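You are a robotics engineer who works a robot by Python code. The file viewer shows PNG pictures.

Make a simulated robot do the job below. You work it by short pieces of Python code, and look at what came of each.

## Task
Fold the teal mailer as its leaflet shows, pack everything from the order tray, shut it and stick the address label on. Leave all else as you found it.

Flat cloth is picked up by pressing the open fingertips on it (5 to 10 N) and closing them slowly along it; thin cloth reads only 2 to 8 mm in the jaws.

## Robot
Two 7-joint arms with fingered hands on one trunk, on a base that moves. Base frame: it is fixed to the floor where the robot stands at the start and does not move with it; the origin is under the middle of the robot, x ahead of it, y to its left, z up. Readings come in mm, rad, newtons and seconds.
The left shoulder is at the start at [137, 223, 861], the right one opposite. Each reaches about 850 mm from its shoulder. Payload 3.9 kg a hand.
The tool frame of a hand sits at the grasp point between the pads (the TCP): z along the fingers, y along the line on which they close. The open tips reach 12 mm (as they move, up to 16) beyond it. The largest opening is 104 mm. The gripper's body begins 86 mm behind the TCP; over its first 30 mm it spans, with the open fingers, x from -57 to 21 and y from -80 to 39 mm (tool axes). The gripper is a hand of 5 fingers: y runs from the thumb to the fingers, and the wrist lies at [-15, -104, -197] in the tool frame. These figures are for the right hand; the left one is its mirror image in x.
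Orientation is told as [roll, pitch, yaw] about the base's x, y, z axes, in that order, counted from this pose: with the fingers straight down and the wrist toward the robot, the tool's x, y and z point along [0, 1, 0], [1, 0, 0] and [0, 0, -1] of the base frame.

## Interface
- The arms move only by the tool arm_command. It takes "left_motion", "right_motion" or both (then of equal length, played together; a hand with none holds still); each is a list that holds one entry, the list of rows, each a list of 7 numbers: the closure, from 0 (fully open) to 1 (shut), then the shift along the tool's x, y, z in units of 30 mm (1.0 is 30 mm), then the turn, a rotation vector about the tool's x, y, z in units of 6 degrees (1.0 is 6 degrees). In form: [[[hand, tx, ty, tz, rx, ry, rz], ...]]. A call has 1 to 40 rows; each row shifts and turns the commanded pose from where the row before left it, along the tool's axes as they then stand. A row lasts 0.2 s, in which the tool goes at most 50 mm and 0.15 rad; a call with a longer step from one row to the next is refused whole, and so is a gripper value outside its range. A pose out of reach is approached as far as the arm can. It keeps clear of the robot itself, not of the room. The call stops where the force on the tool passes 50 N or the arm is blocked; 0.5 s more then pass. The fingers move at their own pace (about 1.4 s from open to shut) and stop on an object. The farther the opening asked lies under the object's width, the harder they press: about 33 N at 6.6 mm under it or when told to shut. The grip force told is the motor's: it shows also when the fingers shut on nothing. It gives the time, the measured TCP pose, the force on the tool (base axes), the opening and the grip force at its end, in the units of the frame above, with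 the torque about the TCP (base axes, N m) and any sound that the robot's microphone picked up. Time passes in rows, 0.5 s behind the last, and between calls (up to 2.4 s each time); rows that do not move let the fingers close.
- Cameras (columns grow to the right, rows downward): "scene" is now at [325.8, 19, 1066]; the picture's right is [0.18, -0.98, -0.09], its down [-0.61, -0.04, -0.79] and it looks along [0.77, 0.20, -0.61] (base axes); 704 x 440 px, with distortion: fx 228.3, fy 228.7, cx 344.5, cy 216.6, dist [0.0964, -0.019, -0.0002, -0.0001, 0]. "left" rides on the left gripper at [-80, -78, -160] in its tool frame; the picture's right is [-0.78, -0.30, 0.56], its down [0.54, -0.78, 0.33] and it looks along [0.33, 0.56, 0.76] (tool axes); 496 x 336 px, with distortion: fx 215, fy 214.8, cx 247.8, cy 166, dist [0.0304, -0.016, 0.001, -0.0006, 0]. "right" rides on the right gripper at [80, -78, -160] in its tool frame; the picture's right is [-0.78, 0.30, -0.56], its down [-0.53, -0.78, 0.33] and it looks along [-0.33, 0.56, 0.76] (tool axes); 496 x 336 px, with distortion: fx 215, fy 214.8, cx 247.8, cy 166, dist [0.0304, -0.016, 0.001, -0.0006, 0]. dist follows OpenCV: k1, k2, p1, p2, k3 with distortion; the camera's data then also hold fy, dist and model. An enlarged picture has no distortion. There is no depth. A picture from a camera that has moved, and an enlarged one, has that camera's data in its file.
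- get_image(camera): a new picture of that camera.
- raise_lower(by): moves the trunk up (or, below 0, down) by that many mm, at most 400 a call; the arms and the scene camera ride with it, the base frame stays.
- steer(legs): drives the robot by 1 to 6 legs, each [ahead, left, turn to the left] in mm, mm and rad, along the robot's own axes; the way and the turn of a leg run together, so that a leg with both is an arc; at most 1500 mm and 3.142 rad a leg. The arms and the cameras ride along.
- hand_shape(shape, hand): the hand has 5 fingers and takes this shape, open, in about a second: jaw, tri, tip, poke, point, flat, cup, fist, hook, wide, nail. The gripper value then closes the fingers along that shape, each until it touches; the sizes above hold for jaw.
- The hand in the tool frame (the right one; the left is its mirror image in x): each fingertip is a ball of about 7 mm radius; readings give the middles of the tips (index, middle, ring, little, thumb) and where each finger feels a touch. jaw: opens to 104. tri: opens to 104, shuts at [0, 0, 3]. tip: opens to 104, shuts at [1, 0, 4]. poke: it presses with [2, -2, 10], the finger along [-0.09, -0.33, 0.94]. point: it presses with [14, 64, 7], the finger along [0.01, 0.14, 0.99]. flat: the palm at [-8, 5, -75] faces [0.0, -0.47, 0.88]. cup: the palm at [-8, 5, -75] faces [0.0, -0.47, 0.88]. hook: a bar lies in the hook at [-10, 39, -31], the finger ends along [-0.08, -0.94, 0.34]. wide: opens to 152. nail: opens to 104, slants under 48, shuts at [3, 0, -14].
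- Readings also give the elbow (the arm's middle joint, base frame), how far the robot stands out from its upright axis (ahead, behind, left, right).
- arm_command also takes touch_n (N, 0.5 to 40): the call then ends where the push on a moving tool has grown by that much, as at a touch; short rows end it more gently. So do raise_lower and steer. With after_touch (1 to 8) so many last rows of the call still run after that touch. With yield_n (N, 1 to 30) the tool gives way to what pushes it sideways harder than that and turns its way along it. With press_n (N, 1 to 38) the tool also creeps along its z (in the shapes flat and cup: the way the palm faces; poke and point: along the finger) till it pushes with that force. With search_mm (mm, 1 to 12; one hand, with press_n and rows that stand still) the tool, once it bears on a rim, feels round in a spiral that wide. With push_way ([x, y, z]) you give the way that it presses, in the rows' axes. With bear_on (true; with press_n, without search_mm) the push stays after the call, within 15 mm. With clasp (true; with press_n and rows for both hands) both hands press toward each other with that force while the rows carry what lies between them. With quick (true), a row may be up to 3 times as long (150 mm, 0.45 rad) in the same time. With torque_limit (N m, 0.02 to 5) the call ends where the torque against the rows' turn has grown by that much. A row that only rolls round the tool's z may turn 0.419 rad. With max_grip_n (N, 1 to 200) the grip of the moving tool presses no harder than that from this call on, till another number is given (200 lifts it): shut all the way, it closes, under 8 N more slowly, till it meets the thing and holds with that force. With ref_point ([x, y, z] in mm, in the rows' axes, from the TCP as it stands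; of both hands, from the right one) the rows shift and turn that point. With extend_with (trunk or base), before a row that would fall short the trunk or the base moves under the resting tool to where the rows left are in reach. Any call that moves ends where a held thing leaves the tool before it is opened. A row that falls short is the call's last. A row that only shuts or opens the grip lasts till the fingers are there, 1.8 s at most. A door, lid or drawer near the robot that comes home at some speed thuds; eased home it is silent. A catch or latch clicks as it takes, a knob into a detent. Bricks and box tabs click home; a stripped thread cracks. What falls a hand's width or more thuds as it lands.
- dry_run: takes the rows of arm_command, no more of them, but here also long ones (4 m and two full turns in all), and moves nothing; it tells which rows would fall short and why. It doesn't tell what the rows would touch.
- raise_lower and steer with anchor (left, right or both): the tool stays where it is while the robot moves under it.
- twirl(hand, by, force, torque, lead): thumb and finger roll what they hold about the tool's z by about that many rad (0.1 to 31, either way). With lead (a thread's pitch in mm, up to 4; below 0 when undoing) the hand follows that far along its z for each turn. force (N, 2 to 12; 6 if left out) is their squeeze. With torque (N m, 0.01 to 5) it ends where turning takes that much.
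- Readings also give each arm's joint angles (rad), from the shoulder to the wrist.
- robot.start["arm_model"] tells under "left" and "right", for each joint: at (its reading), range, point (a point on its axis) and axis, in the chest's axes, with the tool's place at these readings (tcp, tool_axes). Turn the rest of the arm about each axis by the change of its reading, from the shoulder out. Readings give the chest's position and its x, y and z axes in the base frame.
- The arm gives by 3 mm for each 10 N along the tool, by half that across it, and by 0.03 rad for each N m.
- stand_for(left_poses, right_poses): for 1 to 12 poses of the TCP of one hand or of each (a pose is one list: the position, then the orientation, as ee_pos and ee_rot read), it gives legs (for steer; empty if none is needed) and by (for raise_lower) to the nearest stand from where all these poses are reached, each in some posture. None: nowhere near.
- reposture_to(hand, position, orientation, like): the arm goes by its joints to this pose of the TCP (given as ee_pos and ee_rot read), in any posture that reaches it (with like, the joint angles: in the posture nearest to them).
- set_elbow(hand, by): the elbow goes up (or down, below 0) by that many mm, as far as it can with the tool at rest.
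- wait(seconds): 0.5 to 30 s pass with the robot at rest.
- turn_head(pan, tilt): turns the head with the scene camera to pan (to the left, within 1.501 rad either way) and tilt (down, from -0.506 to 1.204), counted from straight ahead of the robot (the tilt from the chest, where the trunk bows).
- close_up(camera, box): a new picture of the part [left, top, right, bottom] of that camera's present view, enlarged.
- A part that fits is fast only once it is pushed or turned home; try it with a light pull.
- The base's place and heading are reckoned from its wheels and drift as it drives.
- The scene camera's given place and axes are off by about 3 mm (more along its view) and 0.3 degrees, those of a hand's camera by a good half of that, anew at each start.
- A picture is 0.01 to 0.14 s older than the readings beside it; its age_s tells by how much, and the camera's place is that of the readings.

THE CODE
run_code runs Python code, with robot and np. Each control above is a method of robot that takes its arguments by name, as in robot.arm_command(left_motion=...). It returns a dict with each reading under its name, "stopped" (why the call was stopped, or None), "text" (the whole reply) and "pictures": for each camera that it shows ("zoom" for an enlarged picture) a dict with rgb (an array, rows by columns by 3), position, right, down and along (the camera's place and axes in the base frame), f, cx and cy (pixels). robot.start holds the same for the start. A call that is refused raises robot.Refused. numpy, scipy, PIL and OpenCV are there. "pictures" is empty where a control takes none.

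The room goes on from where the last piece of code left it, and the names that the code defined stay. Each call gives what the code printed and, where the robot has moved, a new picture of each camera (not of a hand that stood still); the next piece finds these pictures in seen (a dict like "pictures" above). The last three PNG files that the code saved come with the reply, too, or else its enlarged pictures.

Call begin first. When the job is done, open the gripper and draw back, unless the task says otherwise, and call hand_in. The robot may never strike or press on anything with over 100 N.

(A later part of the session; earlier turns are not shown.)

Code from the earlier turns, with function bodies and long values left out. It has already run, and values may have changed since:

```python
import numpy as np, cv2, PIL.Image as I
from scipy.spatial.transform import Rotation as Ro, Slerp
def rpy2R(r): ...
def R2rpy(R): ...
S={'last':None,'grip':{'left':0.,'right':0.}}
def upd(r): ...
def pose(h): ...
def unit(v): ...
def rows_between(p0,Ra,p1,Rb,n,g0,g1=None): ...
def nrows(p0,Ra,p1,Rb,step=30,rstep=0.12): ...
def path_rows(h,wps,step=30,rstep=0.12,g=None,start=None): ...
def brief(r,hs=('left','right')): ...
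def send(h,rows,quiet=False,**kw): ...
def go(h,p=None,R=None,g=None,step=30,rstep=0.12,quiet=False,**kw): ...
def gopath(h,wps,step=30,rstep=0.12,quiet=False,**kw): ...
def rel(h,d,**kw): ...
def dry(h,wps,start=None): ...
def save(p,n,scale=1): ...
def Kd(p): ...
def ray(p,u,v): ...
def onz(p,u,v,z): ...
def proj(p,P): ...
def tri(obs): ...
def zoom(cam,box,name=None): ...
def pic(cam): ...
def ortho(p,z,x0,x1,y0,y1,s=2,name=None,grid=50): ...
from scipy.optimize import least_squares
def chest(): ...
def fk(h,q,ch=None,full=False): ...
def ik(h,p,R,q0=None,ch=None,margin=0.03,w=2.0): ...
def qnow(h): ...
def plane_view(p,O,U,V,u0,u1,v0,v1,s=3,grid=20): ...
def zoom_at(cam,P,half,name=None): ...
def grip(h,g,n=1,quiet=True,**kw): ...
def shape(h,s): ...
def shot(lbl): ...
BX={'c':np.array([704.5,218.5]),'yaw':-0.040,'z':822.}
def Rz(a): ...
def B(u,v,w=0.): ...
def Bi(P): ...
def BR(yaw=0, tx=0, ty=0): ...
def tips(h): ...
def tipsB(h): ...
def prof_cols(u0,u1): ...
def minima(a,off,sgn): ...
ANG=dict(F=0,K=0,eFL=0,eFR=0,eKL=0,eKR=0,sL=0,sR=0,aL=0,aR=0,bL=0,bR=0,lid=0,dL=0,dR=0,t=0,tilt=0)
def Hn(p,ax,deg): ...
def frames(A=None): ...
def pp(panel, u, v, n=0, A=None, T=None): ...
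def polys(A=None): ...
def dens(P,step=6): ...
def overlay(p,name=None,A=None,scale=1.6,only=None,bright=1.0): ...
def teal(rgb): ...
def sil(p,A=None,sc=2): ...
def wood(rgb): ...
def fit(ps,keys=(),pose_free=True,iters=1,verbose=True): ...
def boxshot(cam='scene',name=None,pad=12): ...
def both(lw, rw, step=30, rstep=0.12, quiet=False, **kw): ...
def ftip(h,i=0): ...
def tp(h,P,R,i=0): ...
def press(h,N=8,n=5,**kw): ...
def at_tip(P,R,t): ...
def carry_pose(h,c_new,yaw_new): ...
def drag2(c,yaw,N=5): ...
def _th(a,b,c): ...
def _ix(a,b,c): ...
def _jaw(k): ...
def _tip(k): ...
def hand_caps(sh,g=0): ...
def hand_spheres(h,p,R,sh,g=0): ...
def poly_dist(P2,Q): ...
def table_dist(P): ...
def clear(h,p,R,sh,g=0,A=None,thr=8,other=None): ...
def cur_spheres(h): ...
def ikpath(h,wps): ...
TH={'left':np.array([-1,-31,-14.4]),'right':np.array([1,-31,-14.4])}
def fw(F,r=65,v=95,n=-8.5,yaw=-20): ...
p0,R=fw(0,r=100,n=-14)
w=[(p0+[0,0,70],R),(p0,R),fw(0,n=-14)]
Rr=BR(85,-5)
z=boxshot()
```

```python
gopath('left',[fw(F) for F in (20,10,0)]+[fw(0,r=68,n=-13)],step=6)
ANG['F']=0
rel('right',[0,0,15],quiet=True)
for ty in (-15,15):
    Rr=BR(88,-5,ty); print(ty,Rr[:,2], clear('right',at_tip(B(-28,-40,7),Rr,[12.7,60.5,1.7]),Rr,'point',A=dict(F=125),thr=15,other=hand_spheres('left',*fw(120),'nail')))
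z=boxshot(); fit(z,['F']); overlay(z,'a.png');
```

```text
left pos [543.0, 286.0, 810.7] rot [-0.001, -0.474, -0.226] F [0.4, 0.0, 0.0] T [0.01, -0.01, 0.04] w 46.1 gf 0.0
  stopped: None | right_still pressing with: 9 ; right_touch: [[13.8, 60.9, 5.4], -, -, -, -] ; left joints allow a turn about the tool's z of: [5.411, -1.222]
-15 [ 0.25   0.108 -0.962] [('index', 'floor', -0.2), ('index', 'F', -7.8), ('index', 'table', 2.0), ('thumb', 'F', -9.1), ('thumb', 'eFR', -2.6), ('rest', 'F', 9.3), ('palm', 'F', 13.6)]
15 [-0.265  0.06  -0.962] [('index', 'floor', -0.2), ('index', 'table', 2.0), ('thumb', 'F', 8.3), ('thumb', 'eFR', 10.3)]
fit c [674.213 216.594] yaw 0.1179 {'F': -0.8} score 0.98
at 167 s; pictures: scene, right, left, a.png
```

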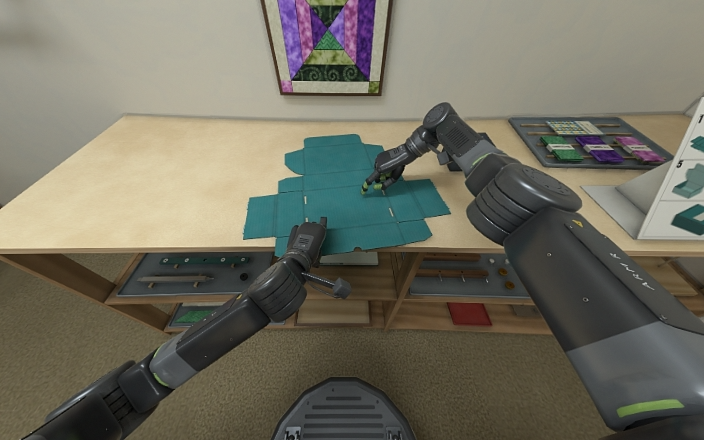

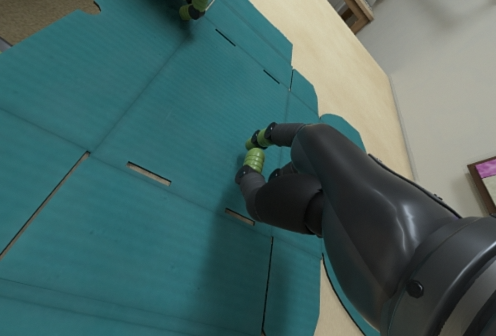

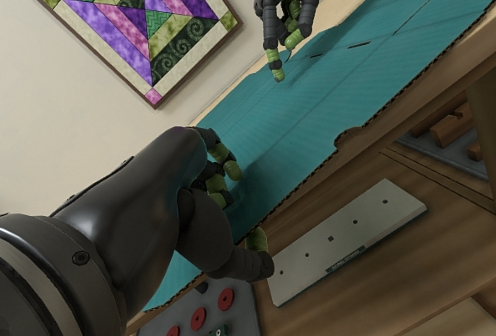

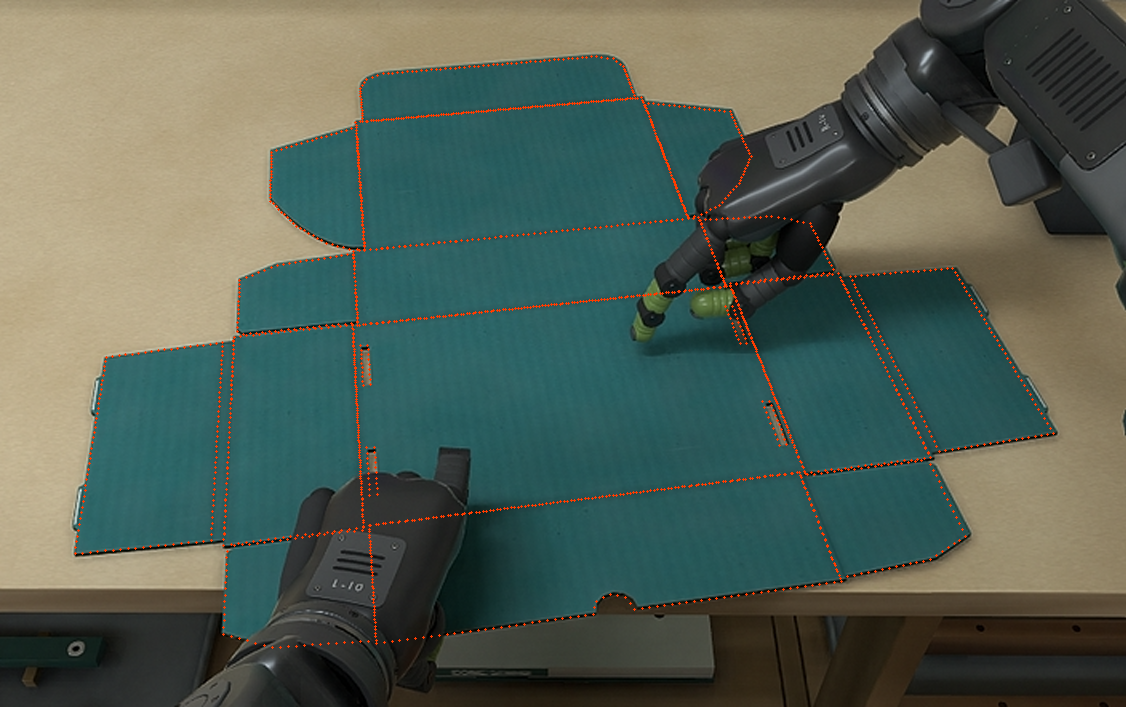

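```python
ANG['F']=0
Rr=BR(88,-5,10); pr=at_tip(B(-22,0,7),Rr,[12.7,60.5,1.7])
print(clear('right',pr,Rr,'point',A=dict(F=125),thr=12,other=hand_spheres('left',*fw(120),'nail')))
go('right',pr+[0,0,14],Rr,quiet=True); press('right',14,n=8)
for F in (8,16,24,36,48,60):
    r=gopath('left',[fw(F,r=67)],step=4,quiet=True); print(F,r['left_contact_force'],r['right_contact_force'],r.get('left_touch'))
ANG['F']=60; z=boxshot(); overlay(z,'a.png');
```

```text
[('index', 'floor', -0.2), ('index', 'table', 2.0), ('thumb', 'F', 9.0)]
right pos [670.4, 155.8, 817.5] rot [0.177, -0.121, 1.65] F [1.4, -4.2, 15.0] T [0.97, 0.31, -0.04] w 0.0 gf 0.1
  stopped: None | left_mean force: [0.22, -0.05, 0.29] ; right_mean force: [1.08, -3.52, 10.73] ; right_still pressing with: 14 ; right_touch: [[12.2, 66.5, 3.7], -, -, -, -] ; right joints allow a turn about the tool's z of: [3.142, 0.0]
8 [-1.9, -0.5, -2.5] [1.4, -2.6, 13.8] [None, None, None, None, [-1.0, -28.7, -20.2]]
16 [-2.2, 0.9, -4.1] [1.3, -2.2, 15.7] [None, None, None, None, [-0.6, -26.7, -19.1]]
24 [-1.8, 0.9, -5.7] [0.8, -1.9, 15.4] [None, None, None, None, [-1.4, -26.3, -18.6]]
36 [-2.3, -0.1, -7.0] [0.4, -1.2, 14.2] [None, None, None, None, [-0.3, -24.5, -16.9]]
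48 [-3.2, 1.4, -4.1] [2.1, -1.8, 14.8] [None, None, None, None, [-0.6, -26.4, -15.8]]
60 [-2.4, 0.0, -2.4] [2.2, -0.5, 12.9] [None, None, None, None, [1.2, -24.6, -15.1]]
at 180 s; pictures: scene, right, left, a.png
```

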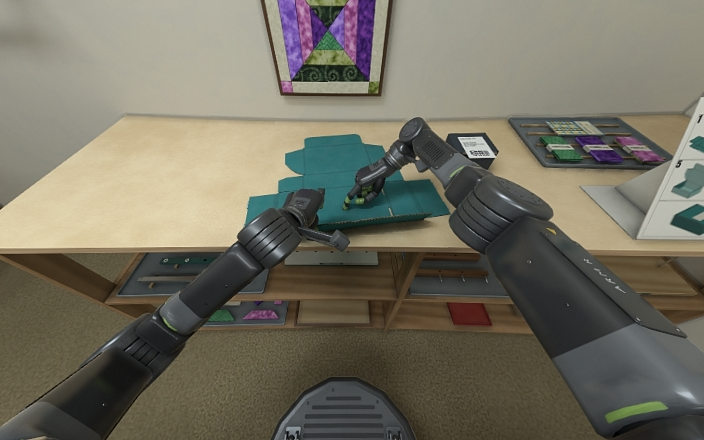

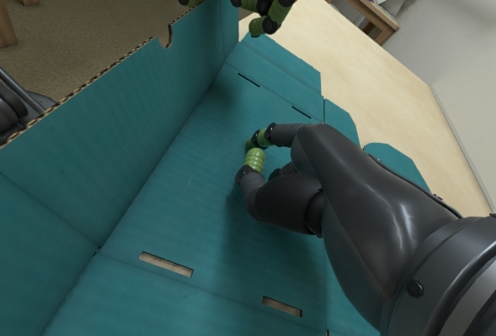

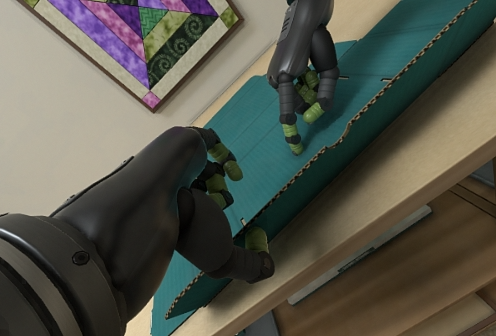

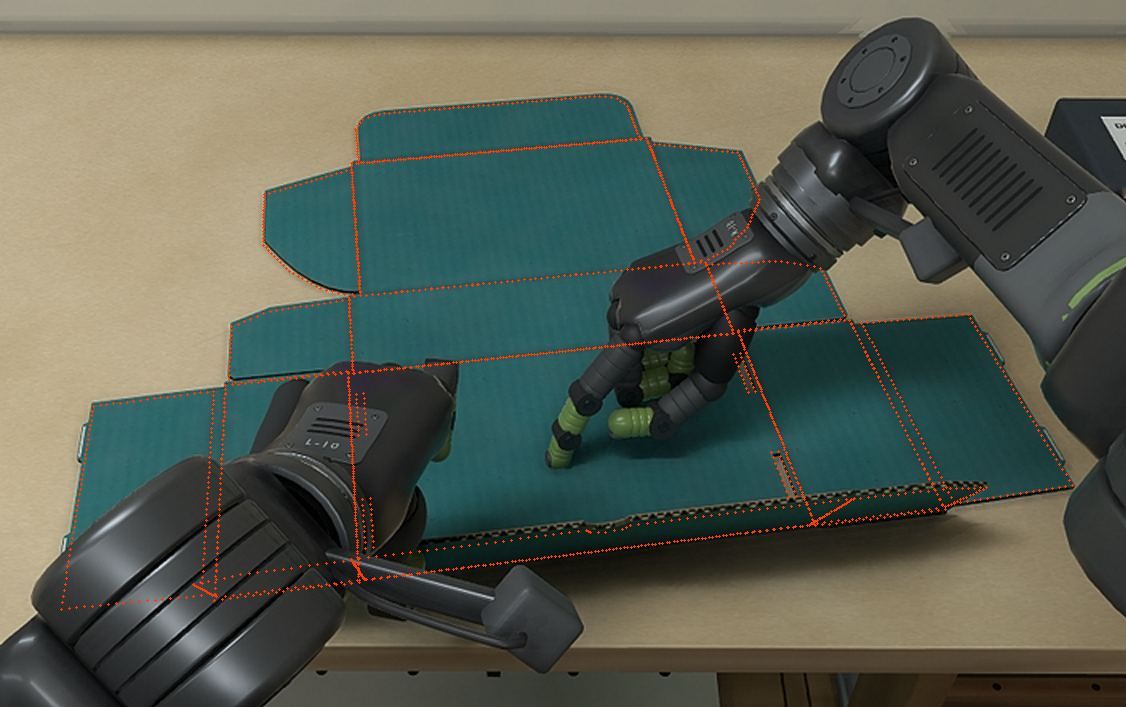

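```python
for F in (72,84,95,105):
    r=gopath('left',[fw(F-6,r=66),fw(F,r=66)],step=4,quiet=True); print(F,r['left_contact_force'],r['right_contact_force'],r.get('left_touch'))
ANG['F']=105; z=boxshot(); zr=pic('right'); fit([z],['F']); overlay(zr,'b.png',scale=2)
for F in (98,91,84,77,70):
    r=gopath('left',[fw(F,r=66)],step=4,quiet=True); print(F,r['left_contact_force'],r.get('left_touch'))
ANG['F']=85; z=boxshot(); fit([z],['F']); overlay(z,'a.png'); overlay(pic('right'),'c.png',scale=2);
```

```text
72 [-3.7, 0.0, -2.0] [1.7, -1.1, 13.0] [None, None, None, None, [2.6, -25.0, -11.0]]
84 [-3.4, 0.5, -2.1] [1.9, 0.0, 14.4] [None, None, None, None, [1.4, -25.4, -6.1]]
95 [-4.6, -1.0, -0.1] [1.0, -0.6, 13.9] [None, None, None, None, [1.8, -24.9, -7.8]]
105 [-3.4, -1.5, -0.7] [1.6, -0.3, 14.5] [None, None, None, None, [2.2, -26.1, -5.5]]
fit c [674.142 214.591] yaw 0.1123 {'F': 109.6} score 0.99
98 [-2.4, 0.6, 0.6] [None, None, None, None, [2.7, -24.7, -6.0]]
91 [-3.6, 0.0, 1.6] [None, None, None, None, [1.8, -26.2, -6.3]]
84 [-1.7, -0.3, -0.7] [None, None, None, None, [2.1, -26.0, -6.7]]
77 [-1.2, 0.7, -0.9] [None, None, None, None, [2.2, -24.8, -7.9]]
70 [-0.5, -0.4, 0.9] None
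fit c [675.524 216.447] yaw 0.1079 {'F': 88.2} score 0.984
at 190 s; pictures: scene, left, b.png, a.png, c.png
```

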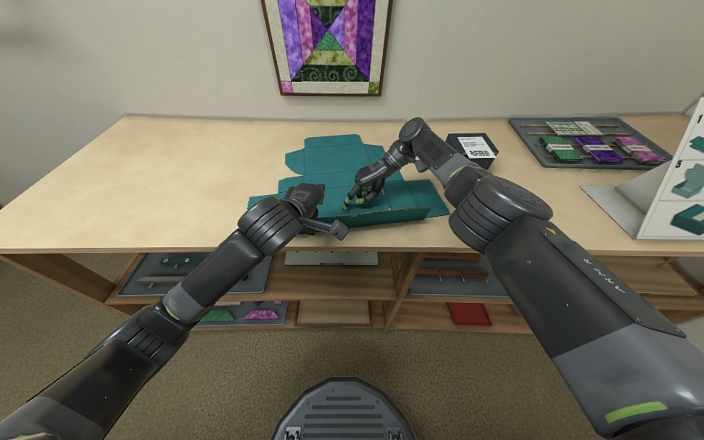

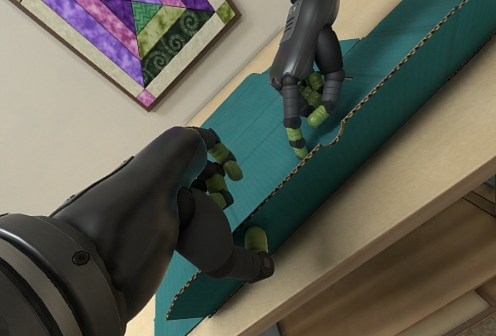

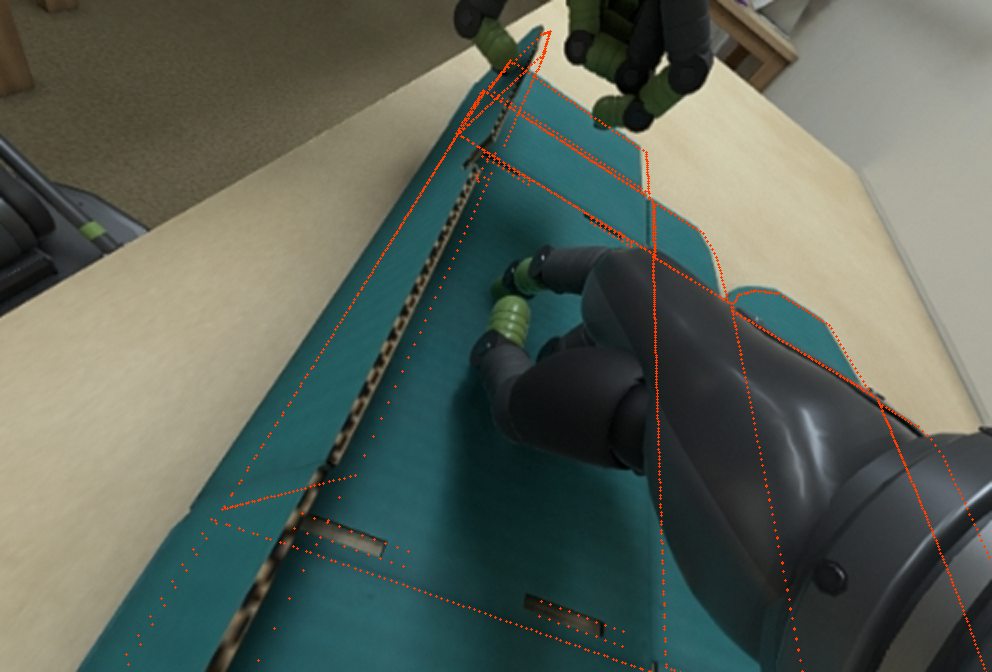

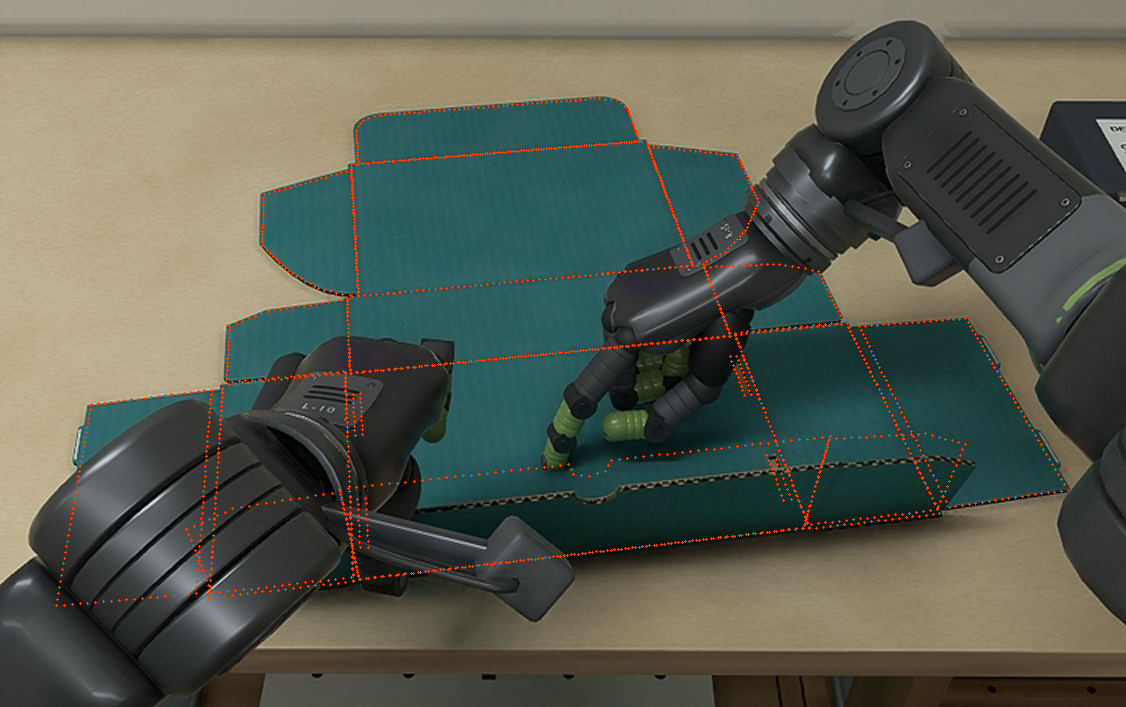

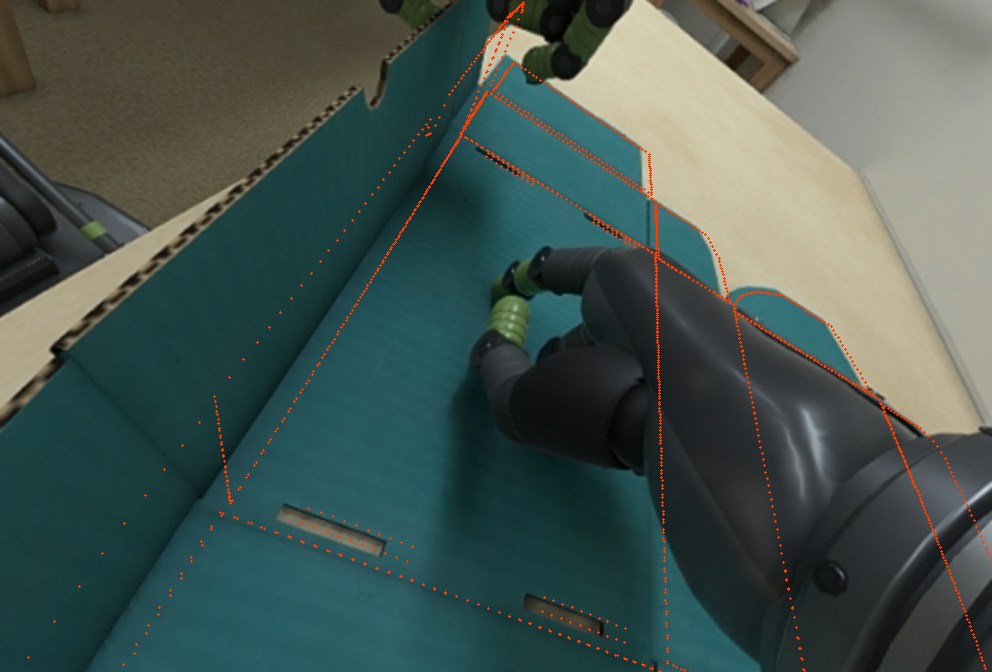

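```python
BX['c']=np.array([672.5,215.5]); BX['yaw']=0.112
def fw(F,r=65,v=95,n=-8.5,yaw=-20):
    R=BR(yaw,np.interp(F,[0,30,125],[-27,-27,0]))
    return at_tip(pp('F',-83-r,v,n,A=dict(F=F)),R,TH['left']),R
print(clear('left',*fw(123),'nail',A=dict(F=123),other=cur_spheres('right')))
gopath('left',[fw(F) for F in (80,90,100,110,116,122)],step=4)
zb=pic('right')
gopath('left',[fw(F) for F in (112,100,90,80)],step=5)
rel('left',[-15,10,50],quiet=True)
both([(pose('left')[0]+[0,90,40],None)],[(pose('right')[0]+[0,0,30],None)],quiet=True)
ANG['F']=90
overlay(zb,'a.png',A=dict(F=122),scale=2); overlay(pic('right'),'b.png',scale=2); overlay(pic('left'),'c.png',scale=2);
```

```text
[('thumb', 'F', -0.4)]
left pos [634.0, 294.7, 866.9] rot [0.003, -0.015, -0.237] F [-4.1, -0.9, 0.8] T [-0.01, -0.02, 0.04] w 45.4 gf 0.1
  stopped: None | left_touch: [-, -, -, -, [2.2, -25.2, -7.3]] ; right_still pressing with: 14 ; right_touch: [[10.2, 67.0, 5.3], -, -, -, -] ; left joints allow a turn about the tool's z of: [2.443, -0.698]
left pos [594.1, 293.2, 877.3] rot [-0.005, -0.229, -0.24] F [-0.1, -0.3, 0.1] T [0.01, -0.02, -0.01] w 45.7 gf 0.1
  stopped: None | right_still pressing with: 14 ; right_touch: [[11.9, 65.8, 5.2], -, -, -, -] ; left joints allow a turn about the tool's z of: [3.84, -1.047]
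at 199 s; pictures: scene, right, left, a.png, b.png, c.png
```

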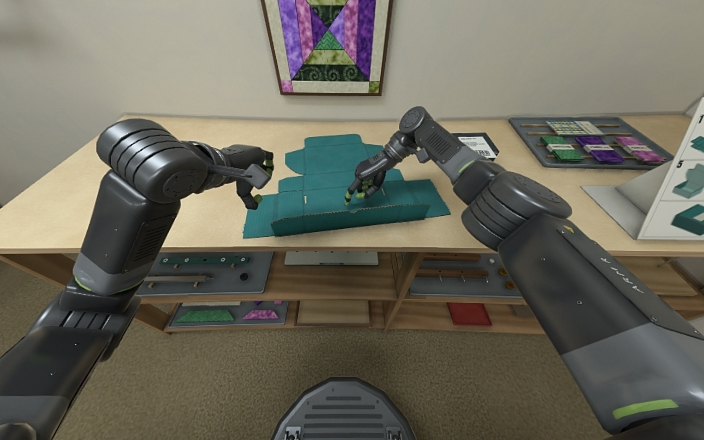

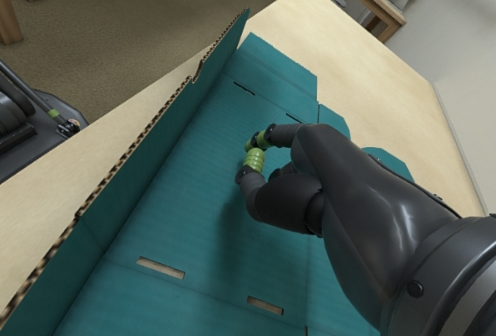

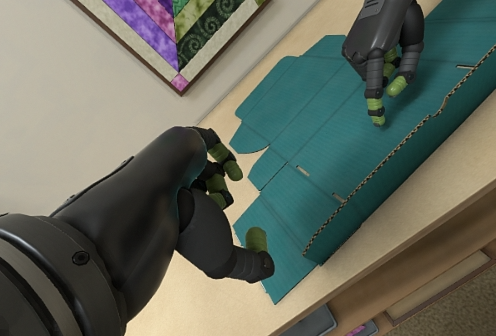

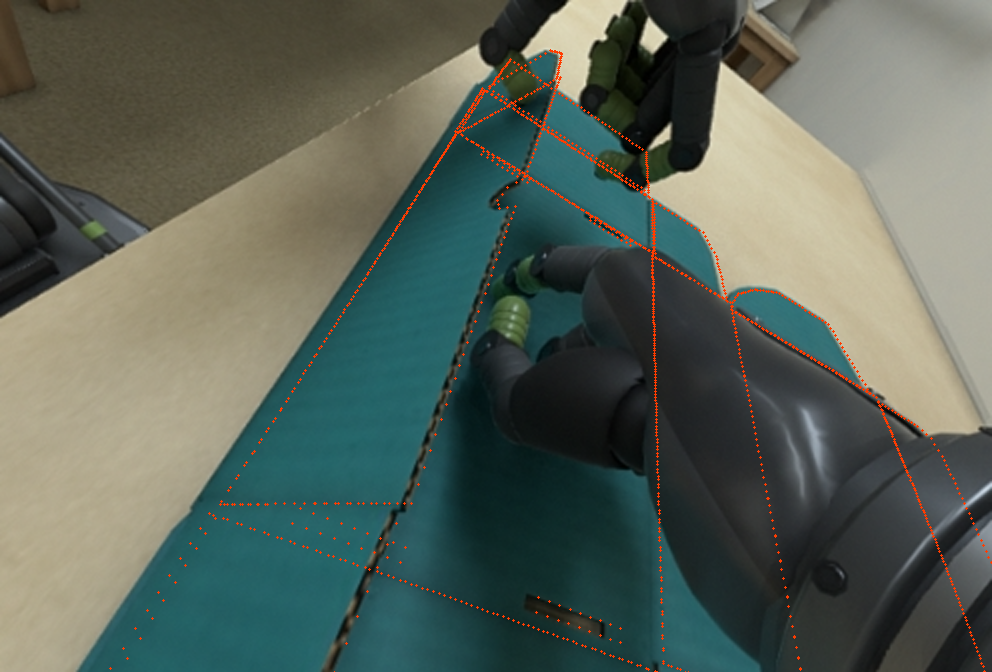

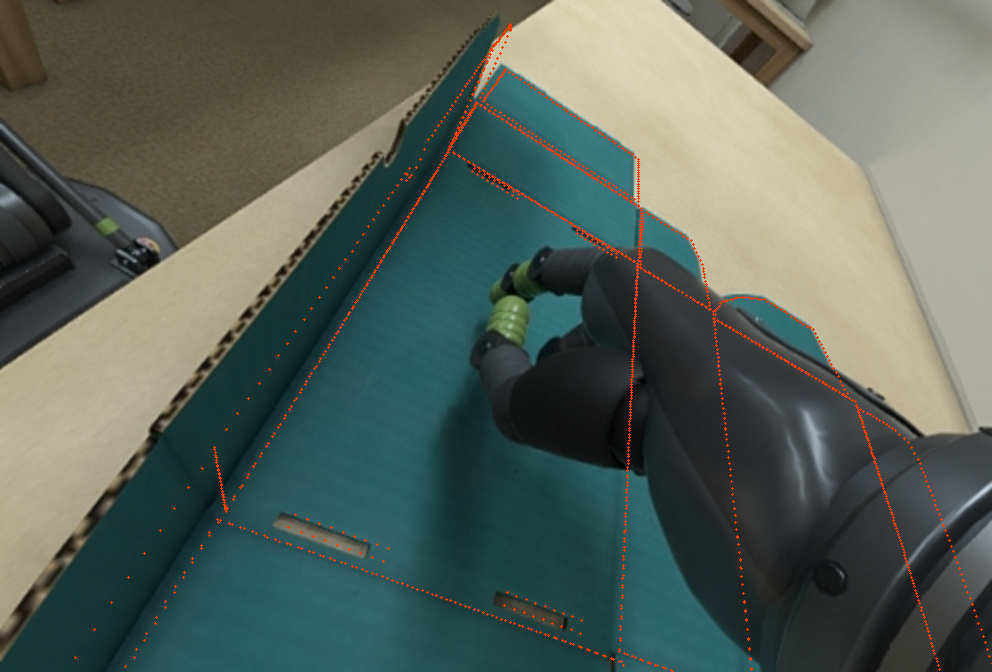

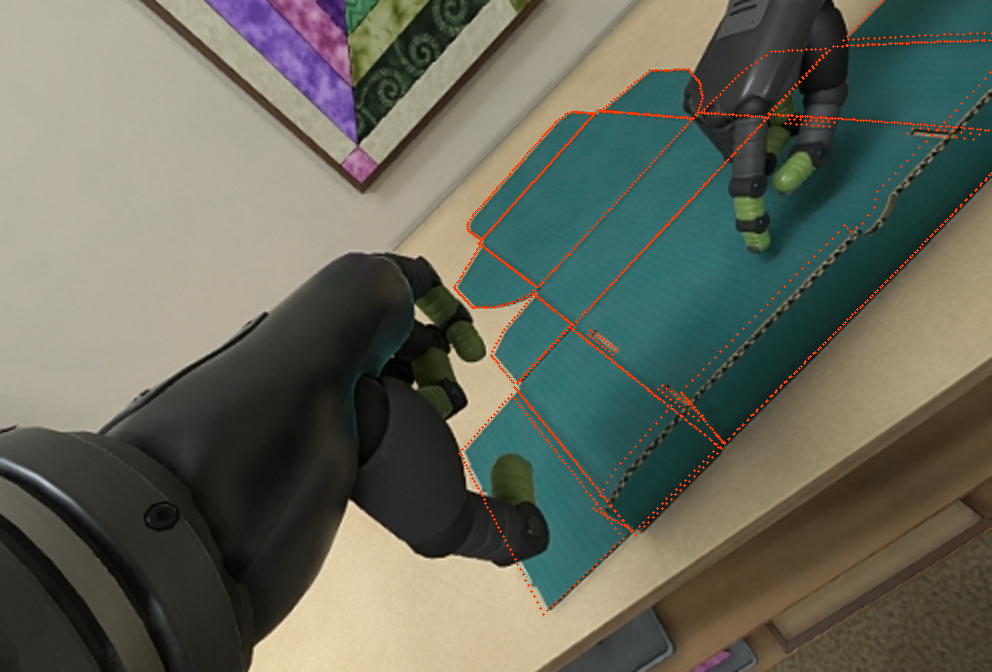

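```python
src9=r'''
def solve(obs,keys,pose_free=False):
    # obs: (picture, col, row, panel, u, v); sets the angles (and pose) that fit
    keys=list(keys)
    def setx(x):
        i=0
        if pose_free: BX['c']=x[:2].copy(); BX['yaw']=x[2]/200; i=3
        for k,v in zip(keys,x[i:]): ANG[k]=float(v)
    def f(x):
        setx(x); T=frames(); out=[]
        for p,c,r,pan,u,v in obs:
            o,d=ray(p,c,r); e=pp(pan,u,v,0,T=T)-o; out+=list(e-d*(e@d))
        return np.array(out)
    x=np.r_[[*BX['c'],BX['yaw']*200] if pose_free else [],[ANG[k] for k in keys]]
    s=least_squares(f,x); setx(s.x)
    print('c',BX['c'],'yaw',round(BX['yaw'],4),{k:round(ANG[k],1) for k in keys},'res',np.round(np.linalg.norm(s.fun.reshape(-1,3),axis=1),1))
FREE={'F':[[(-159,-120),(-159,-14)],[(-159,14),(-159,120)]],'t':[[(392,-90),(392,90)]]}
for s,g in (('L',1),('R',-1)):
    for w,k in (('F',-1),('K',1)): FREE['e'+w+s]=[[(k*157,g*128),(k*153,g*177),(k*141,g*202),(k*120,g*202)]]
    FREE['b'+s]=[[(-77,g*284),(77,g*284)],[(-80,g*211),(-77,g*284)]]; FREE['s'+s]=[[(-84,g*135),(-84,g*204)]]
    FREE['d'+s]=[[(195,g*164),(228,g*182.5),(291,g*182.5),(314,g*120)]]
def edgefit(ps,key,panel=None,rng=25,setit=True):
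    # scans one hinge angle for the place where the panel's cut edge shows its pale flutes
    if isinstance(ps,dict): ps=[ps]
    panel=panel or key; best=[]
    M=[]
    for p in ps:
        a=p['rgb'].astype('f4')+4; q=np.clip(a[...,0]/a[...,1],0.3,1.1); s=max(1,p['f']/330)
        M.append(cv2.GaussianBlur(q,(0,0),0.8*s)-cv2.GaussianBlur(q,(0,0),3*s))
    As=np.arange(ANG[key]-rng,ANG[key]+rng+.1,0.5)
    uv=np.vstack([np.linspace(a,b,max(3,int(np.hypot(a[0]-b[0],a[1]-b[1])/3))) for L in FREE[panel] for a,b in zip(L[:-1],L[1:])])
    for a in As:
        T=frames({key:a}); P=np.array([pp(panel,u,v,0,T=T) for u,v in uv]); sc=0
        for p,m in zip(ps,M):
            q=proj(p,P).astype('f4'); sc+=cv2.remap(m,q[:,:1].copy(),q[:,1:].copy(),cv2.INTER_LINEAR).mean()
        best.append(sc)
    i=int(np.argmax(best))
    if setit: ANG[key]=float(As[i])
    print(key,As[i],round(float(best[i]),3)); return As[i]
'''
open('lib.py','a').write(src9); exec(src9)
both([(B(-40,330,170),BR(-50,-10))],[(B(-20,-150,170),BR(30,-5))],quiet=True)
upd(robot.steer(legs=[[110,-25,0.06]])); upd(robot.turn_head(pan=0.05,tilt=0.85))
print(S['last']['robot x, y, heading'],pose('left')[0],pose('right')[0])
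ANG['F']=83; z=boxshot(); fit([z]); edgefit(z,'F'); overlay(z,'a.png');
```

```text
[189.2, 218.2, 0.022] [688.  541.9 988.1] [789.5  74.2 992.3]
fit c [673.567 216.285] yaw 0.1106 {} score 0.99
F 85.0 0.274
at 204 s; pictures: scene, right, left, a.png
```

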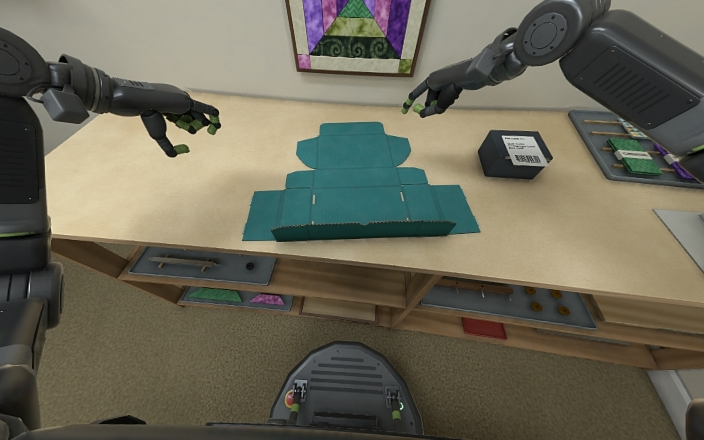

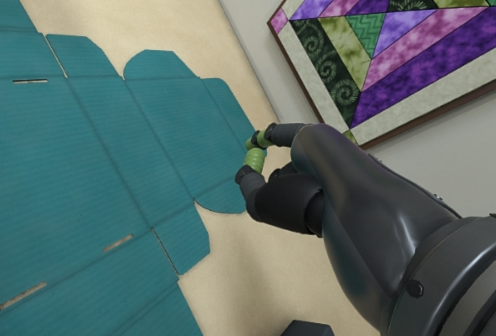

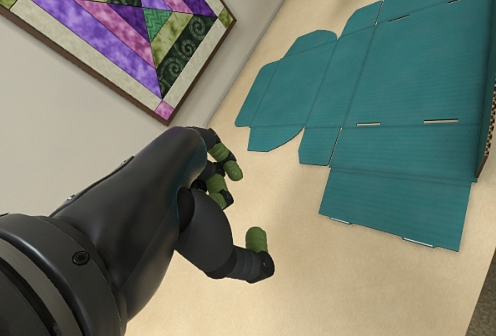

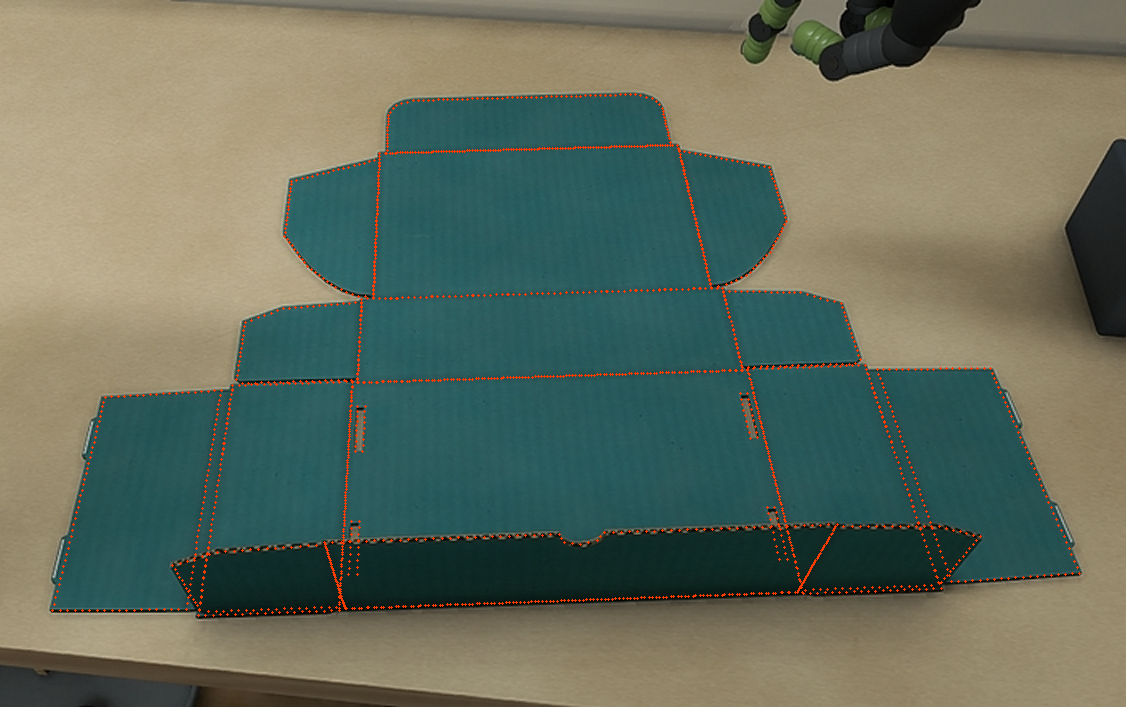

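```python
MID={'left':np.array([11.,102.8,-15.7]),'right':np.array([-11.,102.8,-15.7])}
shape('left','flat'); shape('right','tip'); grip('right',0.6)
Rp=BR(0,-5); pp0=pp('F',-83-60,92)-Rp@np.array([1,0,3.5])
Rl=BR(-65,-21); pl0=at_tip(B(215,225,22),Rl,MID['left'])
print(clear('right',pp0,Rp,'tip',0.6),clear('left',pl0,Rl,'flat',thr=20))
print(dry('right',[(pp0+[0,0,60],Rp),(pp0,Rp)])); print(dry('left',[(pl0+[0,0,60],Rl),(pl0,Rl),(at_tip(B(255,130,22),Rl,MID['left']),Rl)]))
both([(pl0+[0,0,60],Rl)],[(pp0+[0,0,60],Rp)],quiet=True)
both([(pl0,Rl)],[(pp0,Rp)],step=8,touch_n=5)
z=zoom_at('right',pp0,50,'a.png')
```

```text
[] [('index', 'table', 18.8), ('rest', 'table', 10.5)]
every row is in reach
right fingertips at the last pose, as now bent (base frame): [[603.0, 299.0, 883.0], [568.0, 286.0, 931.0], [566.0, 270.0, 939.0], [566.0, 258.0, 944.0], [547.0, 293.0, 879.0]]
every row is in reach
left fingertips at the last pose, as now bent (base frame): [[886.0, 371.0, 847.0], [912.0, 372.0, 850.0], [926.0, 392.0, 851.0], [932.0, 424.0, 855.0], [840.0, 393.0, 858.0]]
left pos [803.9, 535.8, 793.6] rot [0.0, -0.366, -1.022] F [0.1, 0.4, 0.7] T [0.02, 0.03, 0.01] w 0.1 gf 0.1
right pos [577.4, 298.2, 884.9] rot [-0.004, -0.091, 0.114] F [0.4, 0.6, -0.9] T [0.02, 0.01, -0.02] w 41.0 gf 0.1
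  stopped: None | left joints allow a turn about the tool's z of: [0.524, -3.491] ; right joints allow a turn about the tool's z of: [1.396, -4.538]
at 214 s; pictures: scene, right, left, a.png
```

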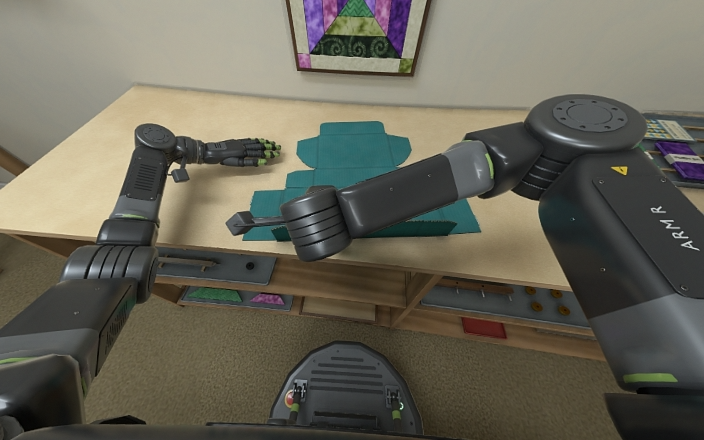

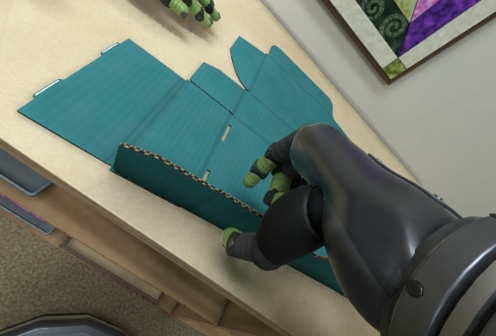

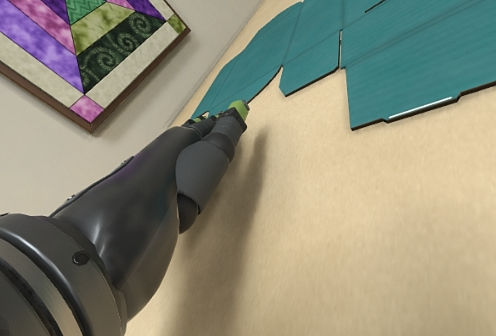

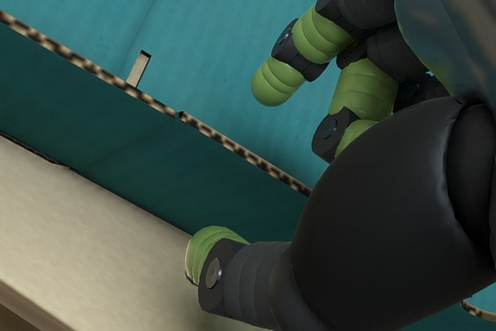

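```python
r=grip('right',1.0,max_grip_n=18); brief(r,('right',))
P0,Rp0=pose('right')
def rolled(deg):
    Q=Ro.from_rotvec(Rz(BX['yaw'])@np.array([1,0,0])*np.radians(deg)).as_matrix(); O=B(0,-127,-2)
    return O+Q@(P0-O),Q@Rp0
gopath('right',[rolled(a) for a in (4,8,12,15)],step=5)
z=boxshot(name='a.png',pad=30)
```

```text
right pos [577.3, 298.4, 884.7] rot [-0.002, -0.089, 0.112] F [-0.6, 0.4, -0.6] T [0.0, 0.02, 0.02] w 0.9 gf 17.7
  stopped: None | left_mean force: [0.31, -0.08, -0.03] ; right_mean force: [0.05, 0.02, 0.16] ; right_touch: [[2.8, -2.7, 3.4], -, -, -, [-0.4, -4.7, 3.1]] ; right joints allow a turn about the tool's z of: [1.396, -4.538]
right pos [578.7, 272.4, 938.9] rot [0.262, -0.086, 0.081] F [-0.5, 0.3, -0.5] T [-0.07, 0.01, -0.01] w 0.2 gf 18.2
  stopped: None | right_touch: [[1.4, -2.6, 3.2], -, -, -, [0.2, -4.7, 3.1]] ; right joints allow a turn about the tool's z of: [1.222, -1.222]
at 219 s; pictures: scene, right, a.png
```

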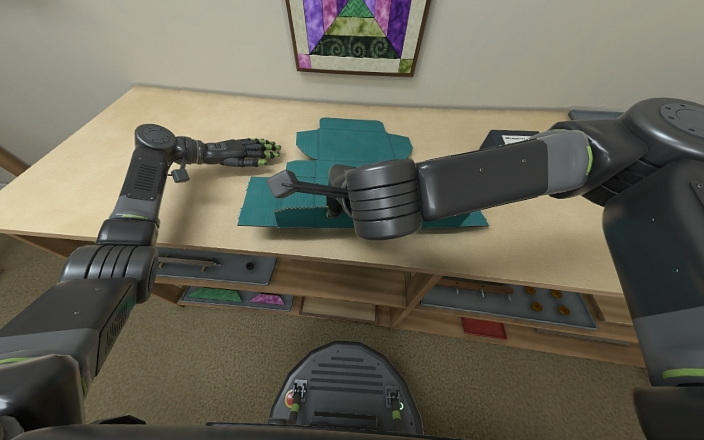

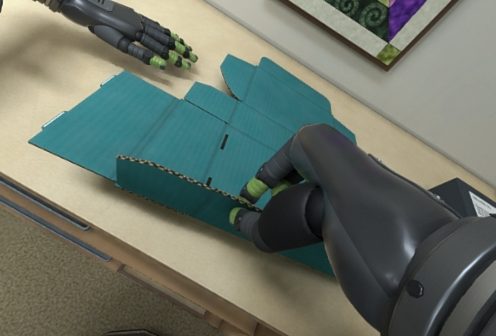

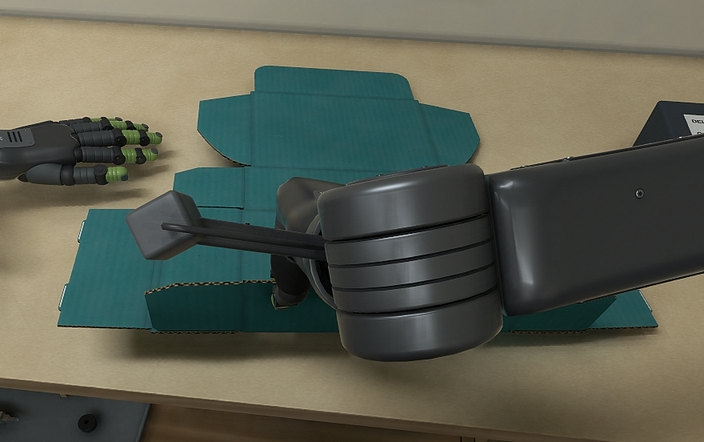

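```python
zl=pic('left'); save(zl,'a.png',2)
zs=z
zr=pic('right')
z2=zoom('left',[180,0,400,150],'b.png')
print(tri([(zs,199,101),(zr,228,54)])[0]-[0,0,820], tri([(zs,197,131),(zr,219,66)])[0]-[0,0,820])
```

```text
[944.925 426.001  34.023] [875.661 415.758  40.321]
at 219 s; pictures: a.png, b.png
```

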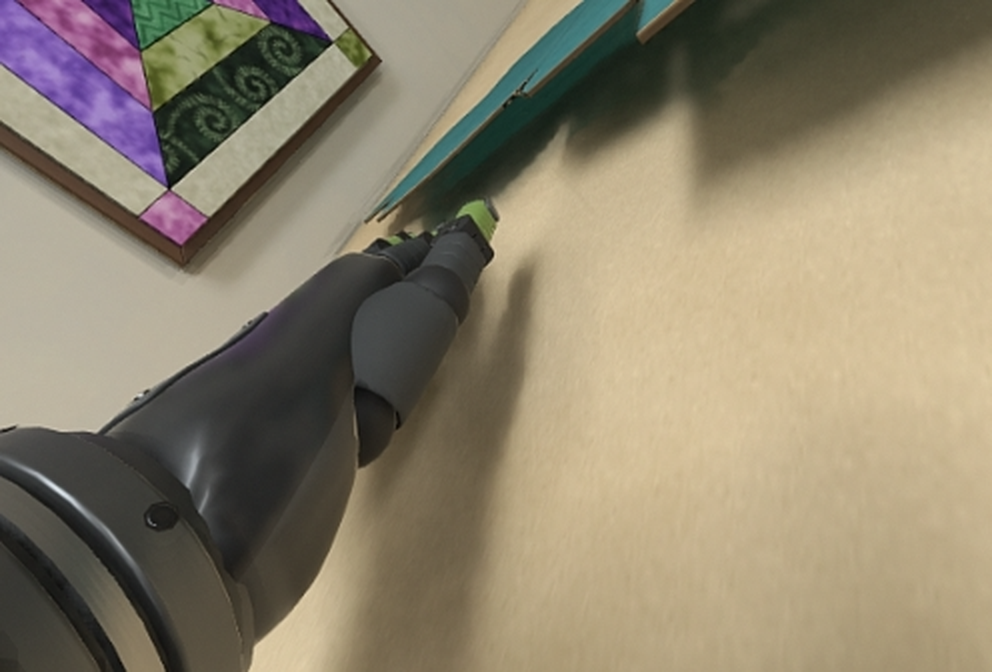

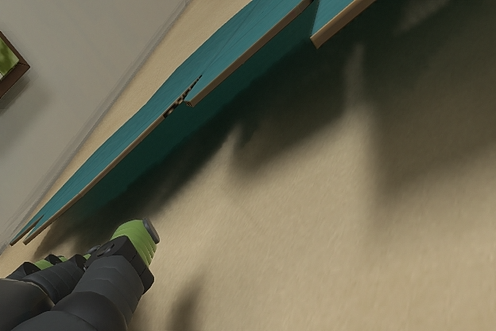

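```python
rel('right',[0,-8,42],step=6)
z=boxshot(pad=30); zr=pic('right')
Rl=BR(-72,-22)
w=[(at_tip(B(220,215,13),Rl,MID['left']),Rl),(at_tip(B(242,150,12),Rl,MID['left']),Rl)]
print(clear('left',*w[1],'flat',thr=12))
gopath('left',w,step=5,touch_n=3)
save(pic('left'),'a.png',2); z=boxshot(name='b.png',pad=30)
```

```text
right pos [578.9, 265.8, 982.3] rot [0.262, -0.086, 0.081] F [0.1, -0.1, -0.9] T [-0.03, 0.04, -0.02] w 0.2 gf 18.5
  stopped: None | right_touch: [[2.0, -1.9, 2.8], -, -, -, [0.9, -4.9, 2.7]] ; right joints allow a turn about the tool's z of: [2.094, -4.538]
[('index', 'dL', 6.4), ('index', 'table', 8.6), ('rest', 'dL', -1.9), ('rest', 'table', 0.3)]
left pos [852.2, 468.8, 781.0] rot [0.001, -0.384, -1.151] F [0.8, -0.1, 0.0] T [0.04, 0.01, -0.01] w 0.1 gf 0.0
  stopped: None | right_touch: [[2.3, -1.8, 3.6], -, -, -, [0.4, -4.6, 3.5]] ; left joints allow a turn about the tool's z of: [0.0, -3.142]
at 226 s; pictures: scene, right, left, a.png, b.png
```

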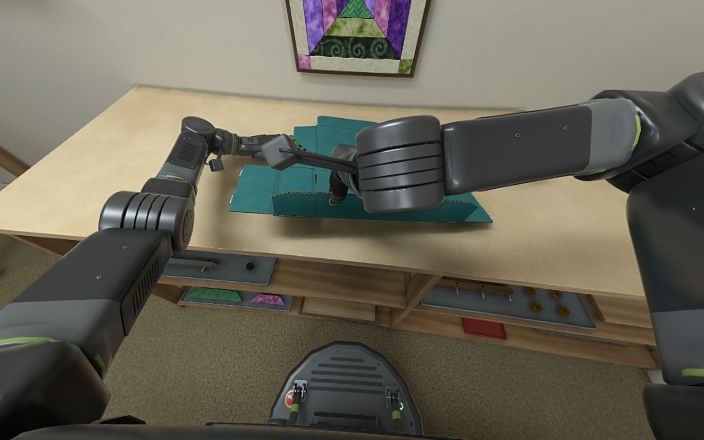

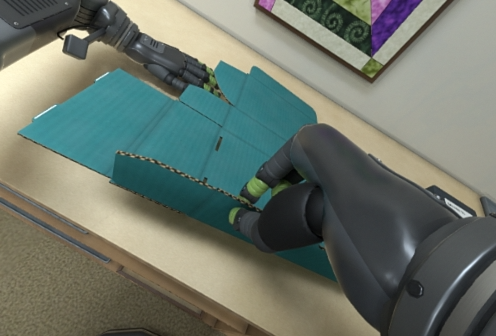

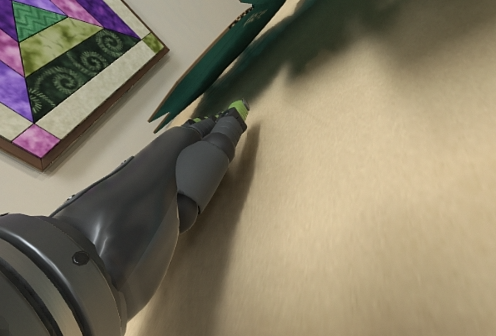

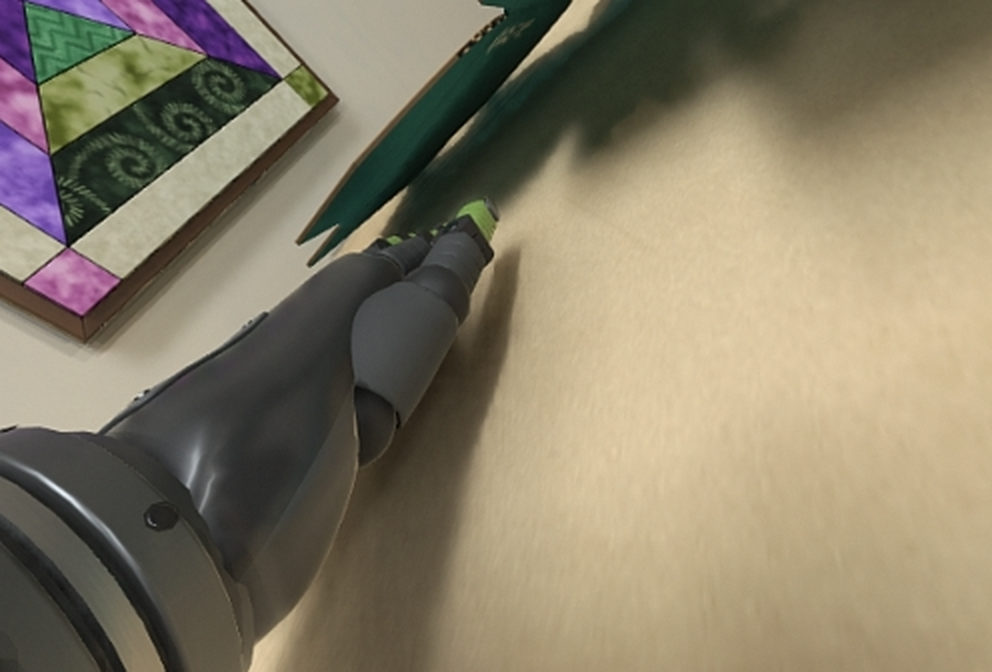

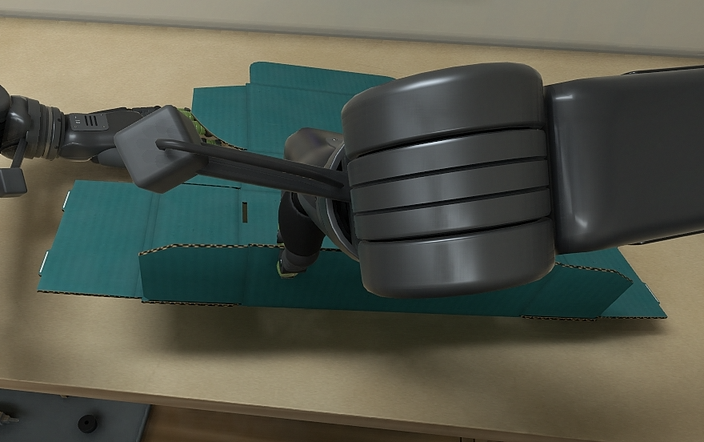

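```python
go('left',at_tip(B(258,108,13),Rl,MID['left']),Rl,step=5,touch_n=3)
gopath('right',[rolled(15),rolled(8),(P0+[0,0,4],Rp0)],step=6,touch_n=6)
grip('right',0.55,max_grip_n=200); rel('right',[0,-10,70],quiet=True)
shape('right','point')
go('right',B(-20,-170,110),BR(80,-5),quiet=True)
z=boxshot(name='b.png',pad=30); overlay(z,'b.png'); overlay(pic('right'),'a.png',scale=2);
```

```text
left pos [870.6, 428.1, 781.9] rot [0.001, -0.384, -1.149] F [-0.7, 0.7, -0.1] T [-0.02, 0.0, -0.01] w 0.1 gf 0.0
  stopped: None | right_touch: [[2.0, -2.7, 2.8], -, -, -, [1.3, -4.9, 2.8]] ; left joints allow a turn about the tool's z of: [0.0, 0.0]
right pos [576.6, 298.2, 888.4] rot [0.003, -0.089, 0.11] F [0.1, -1.1, 0.4] T [0.03, -0.02, -0.01] w 0.2 gf 18.1
  stopped: None | left_touch: [-, [7.2, 49.3, -78.9], -, -, -] ; right_touch: [[1.7, -3.8, 3.1], -, -, -, [-0.2, -6.0, 2.5]] ; right joints allow a turn about the tool's z of: [1.396, -4.538]
at 242 s; pictures: scene, right, left, b.png, a.png
```

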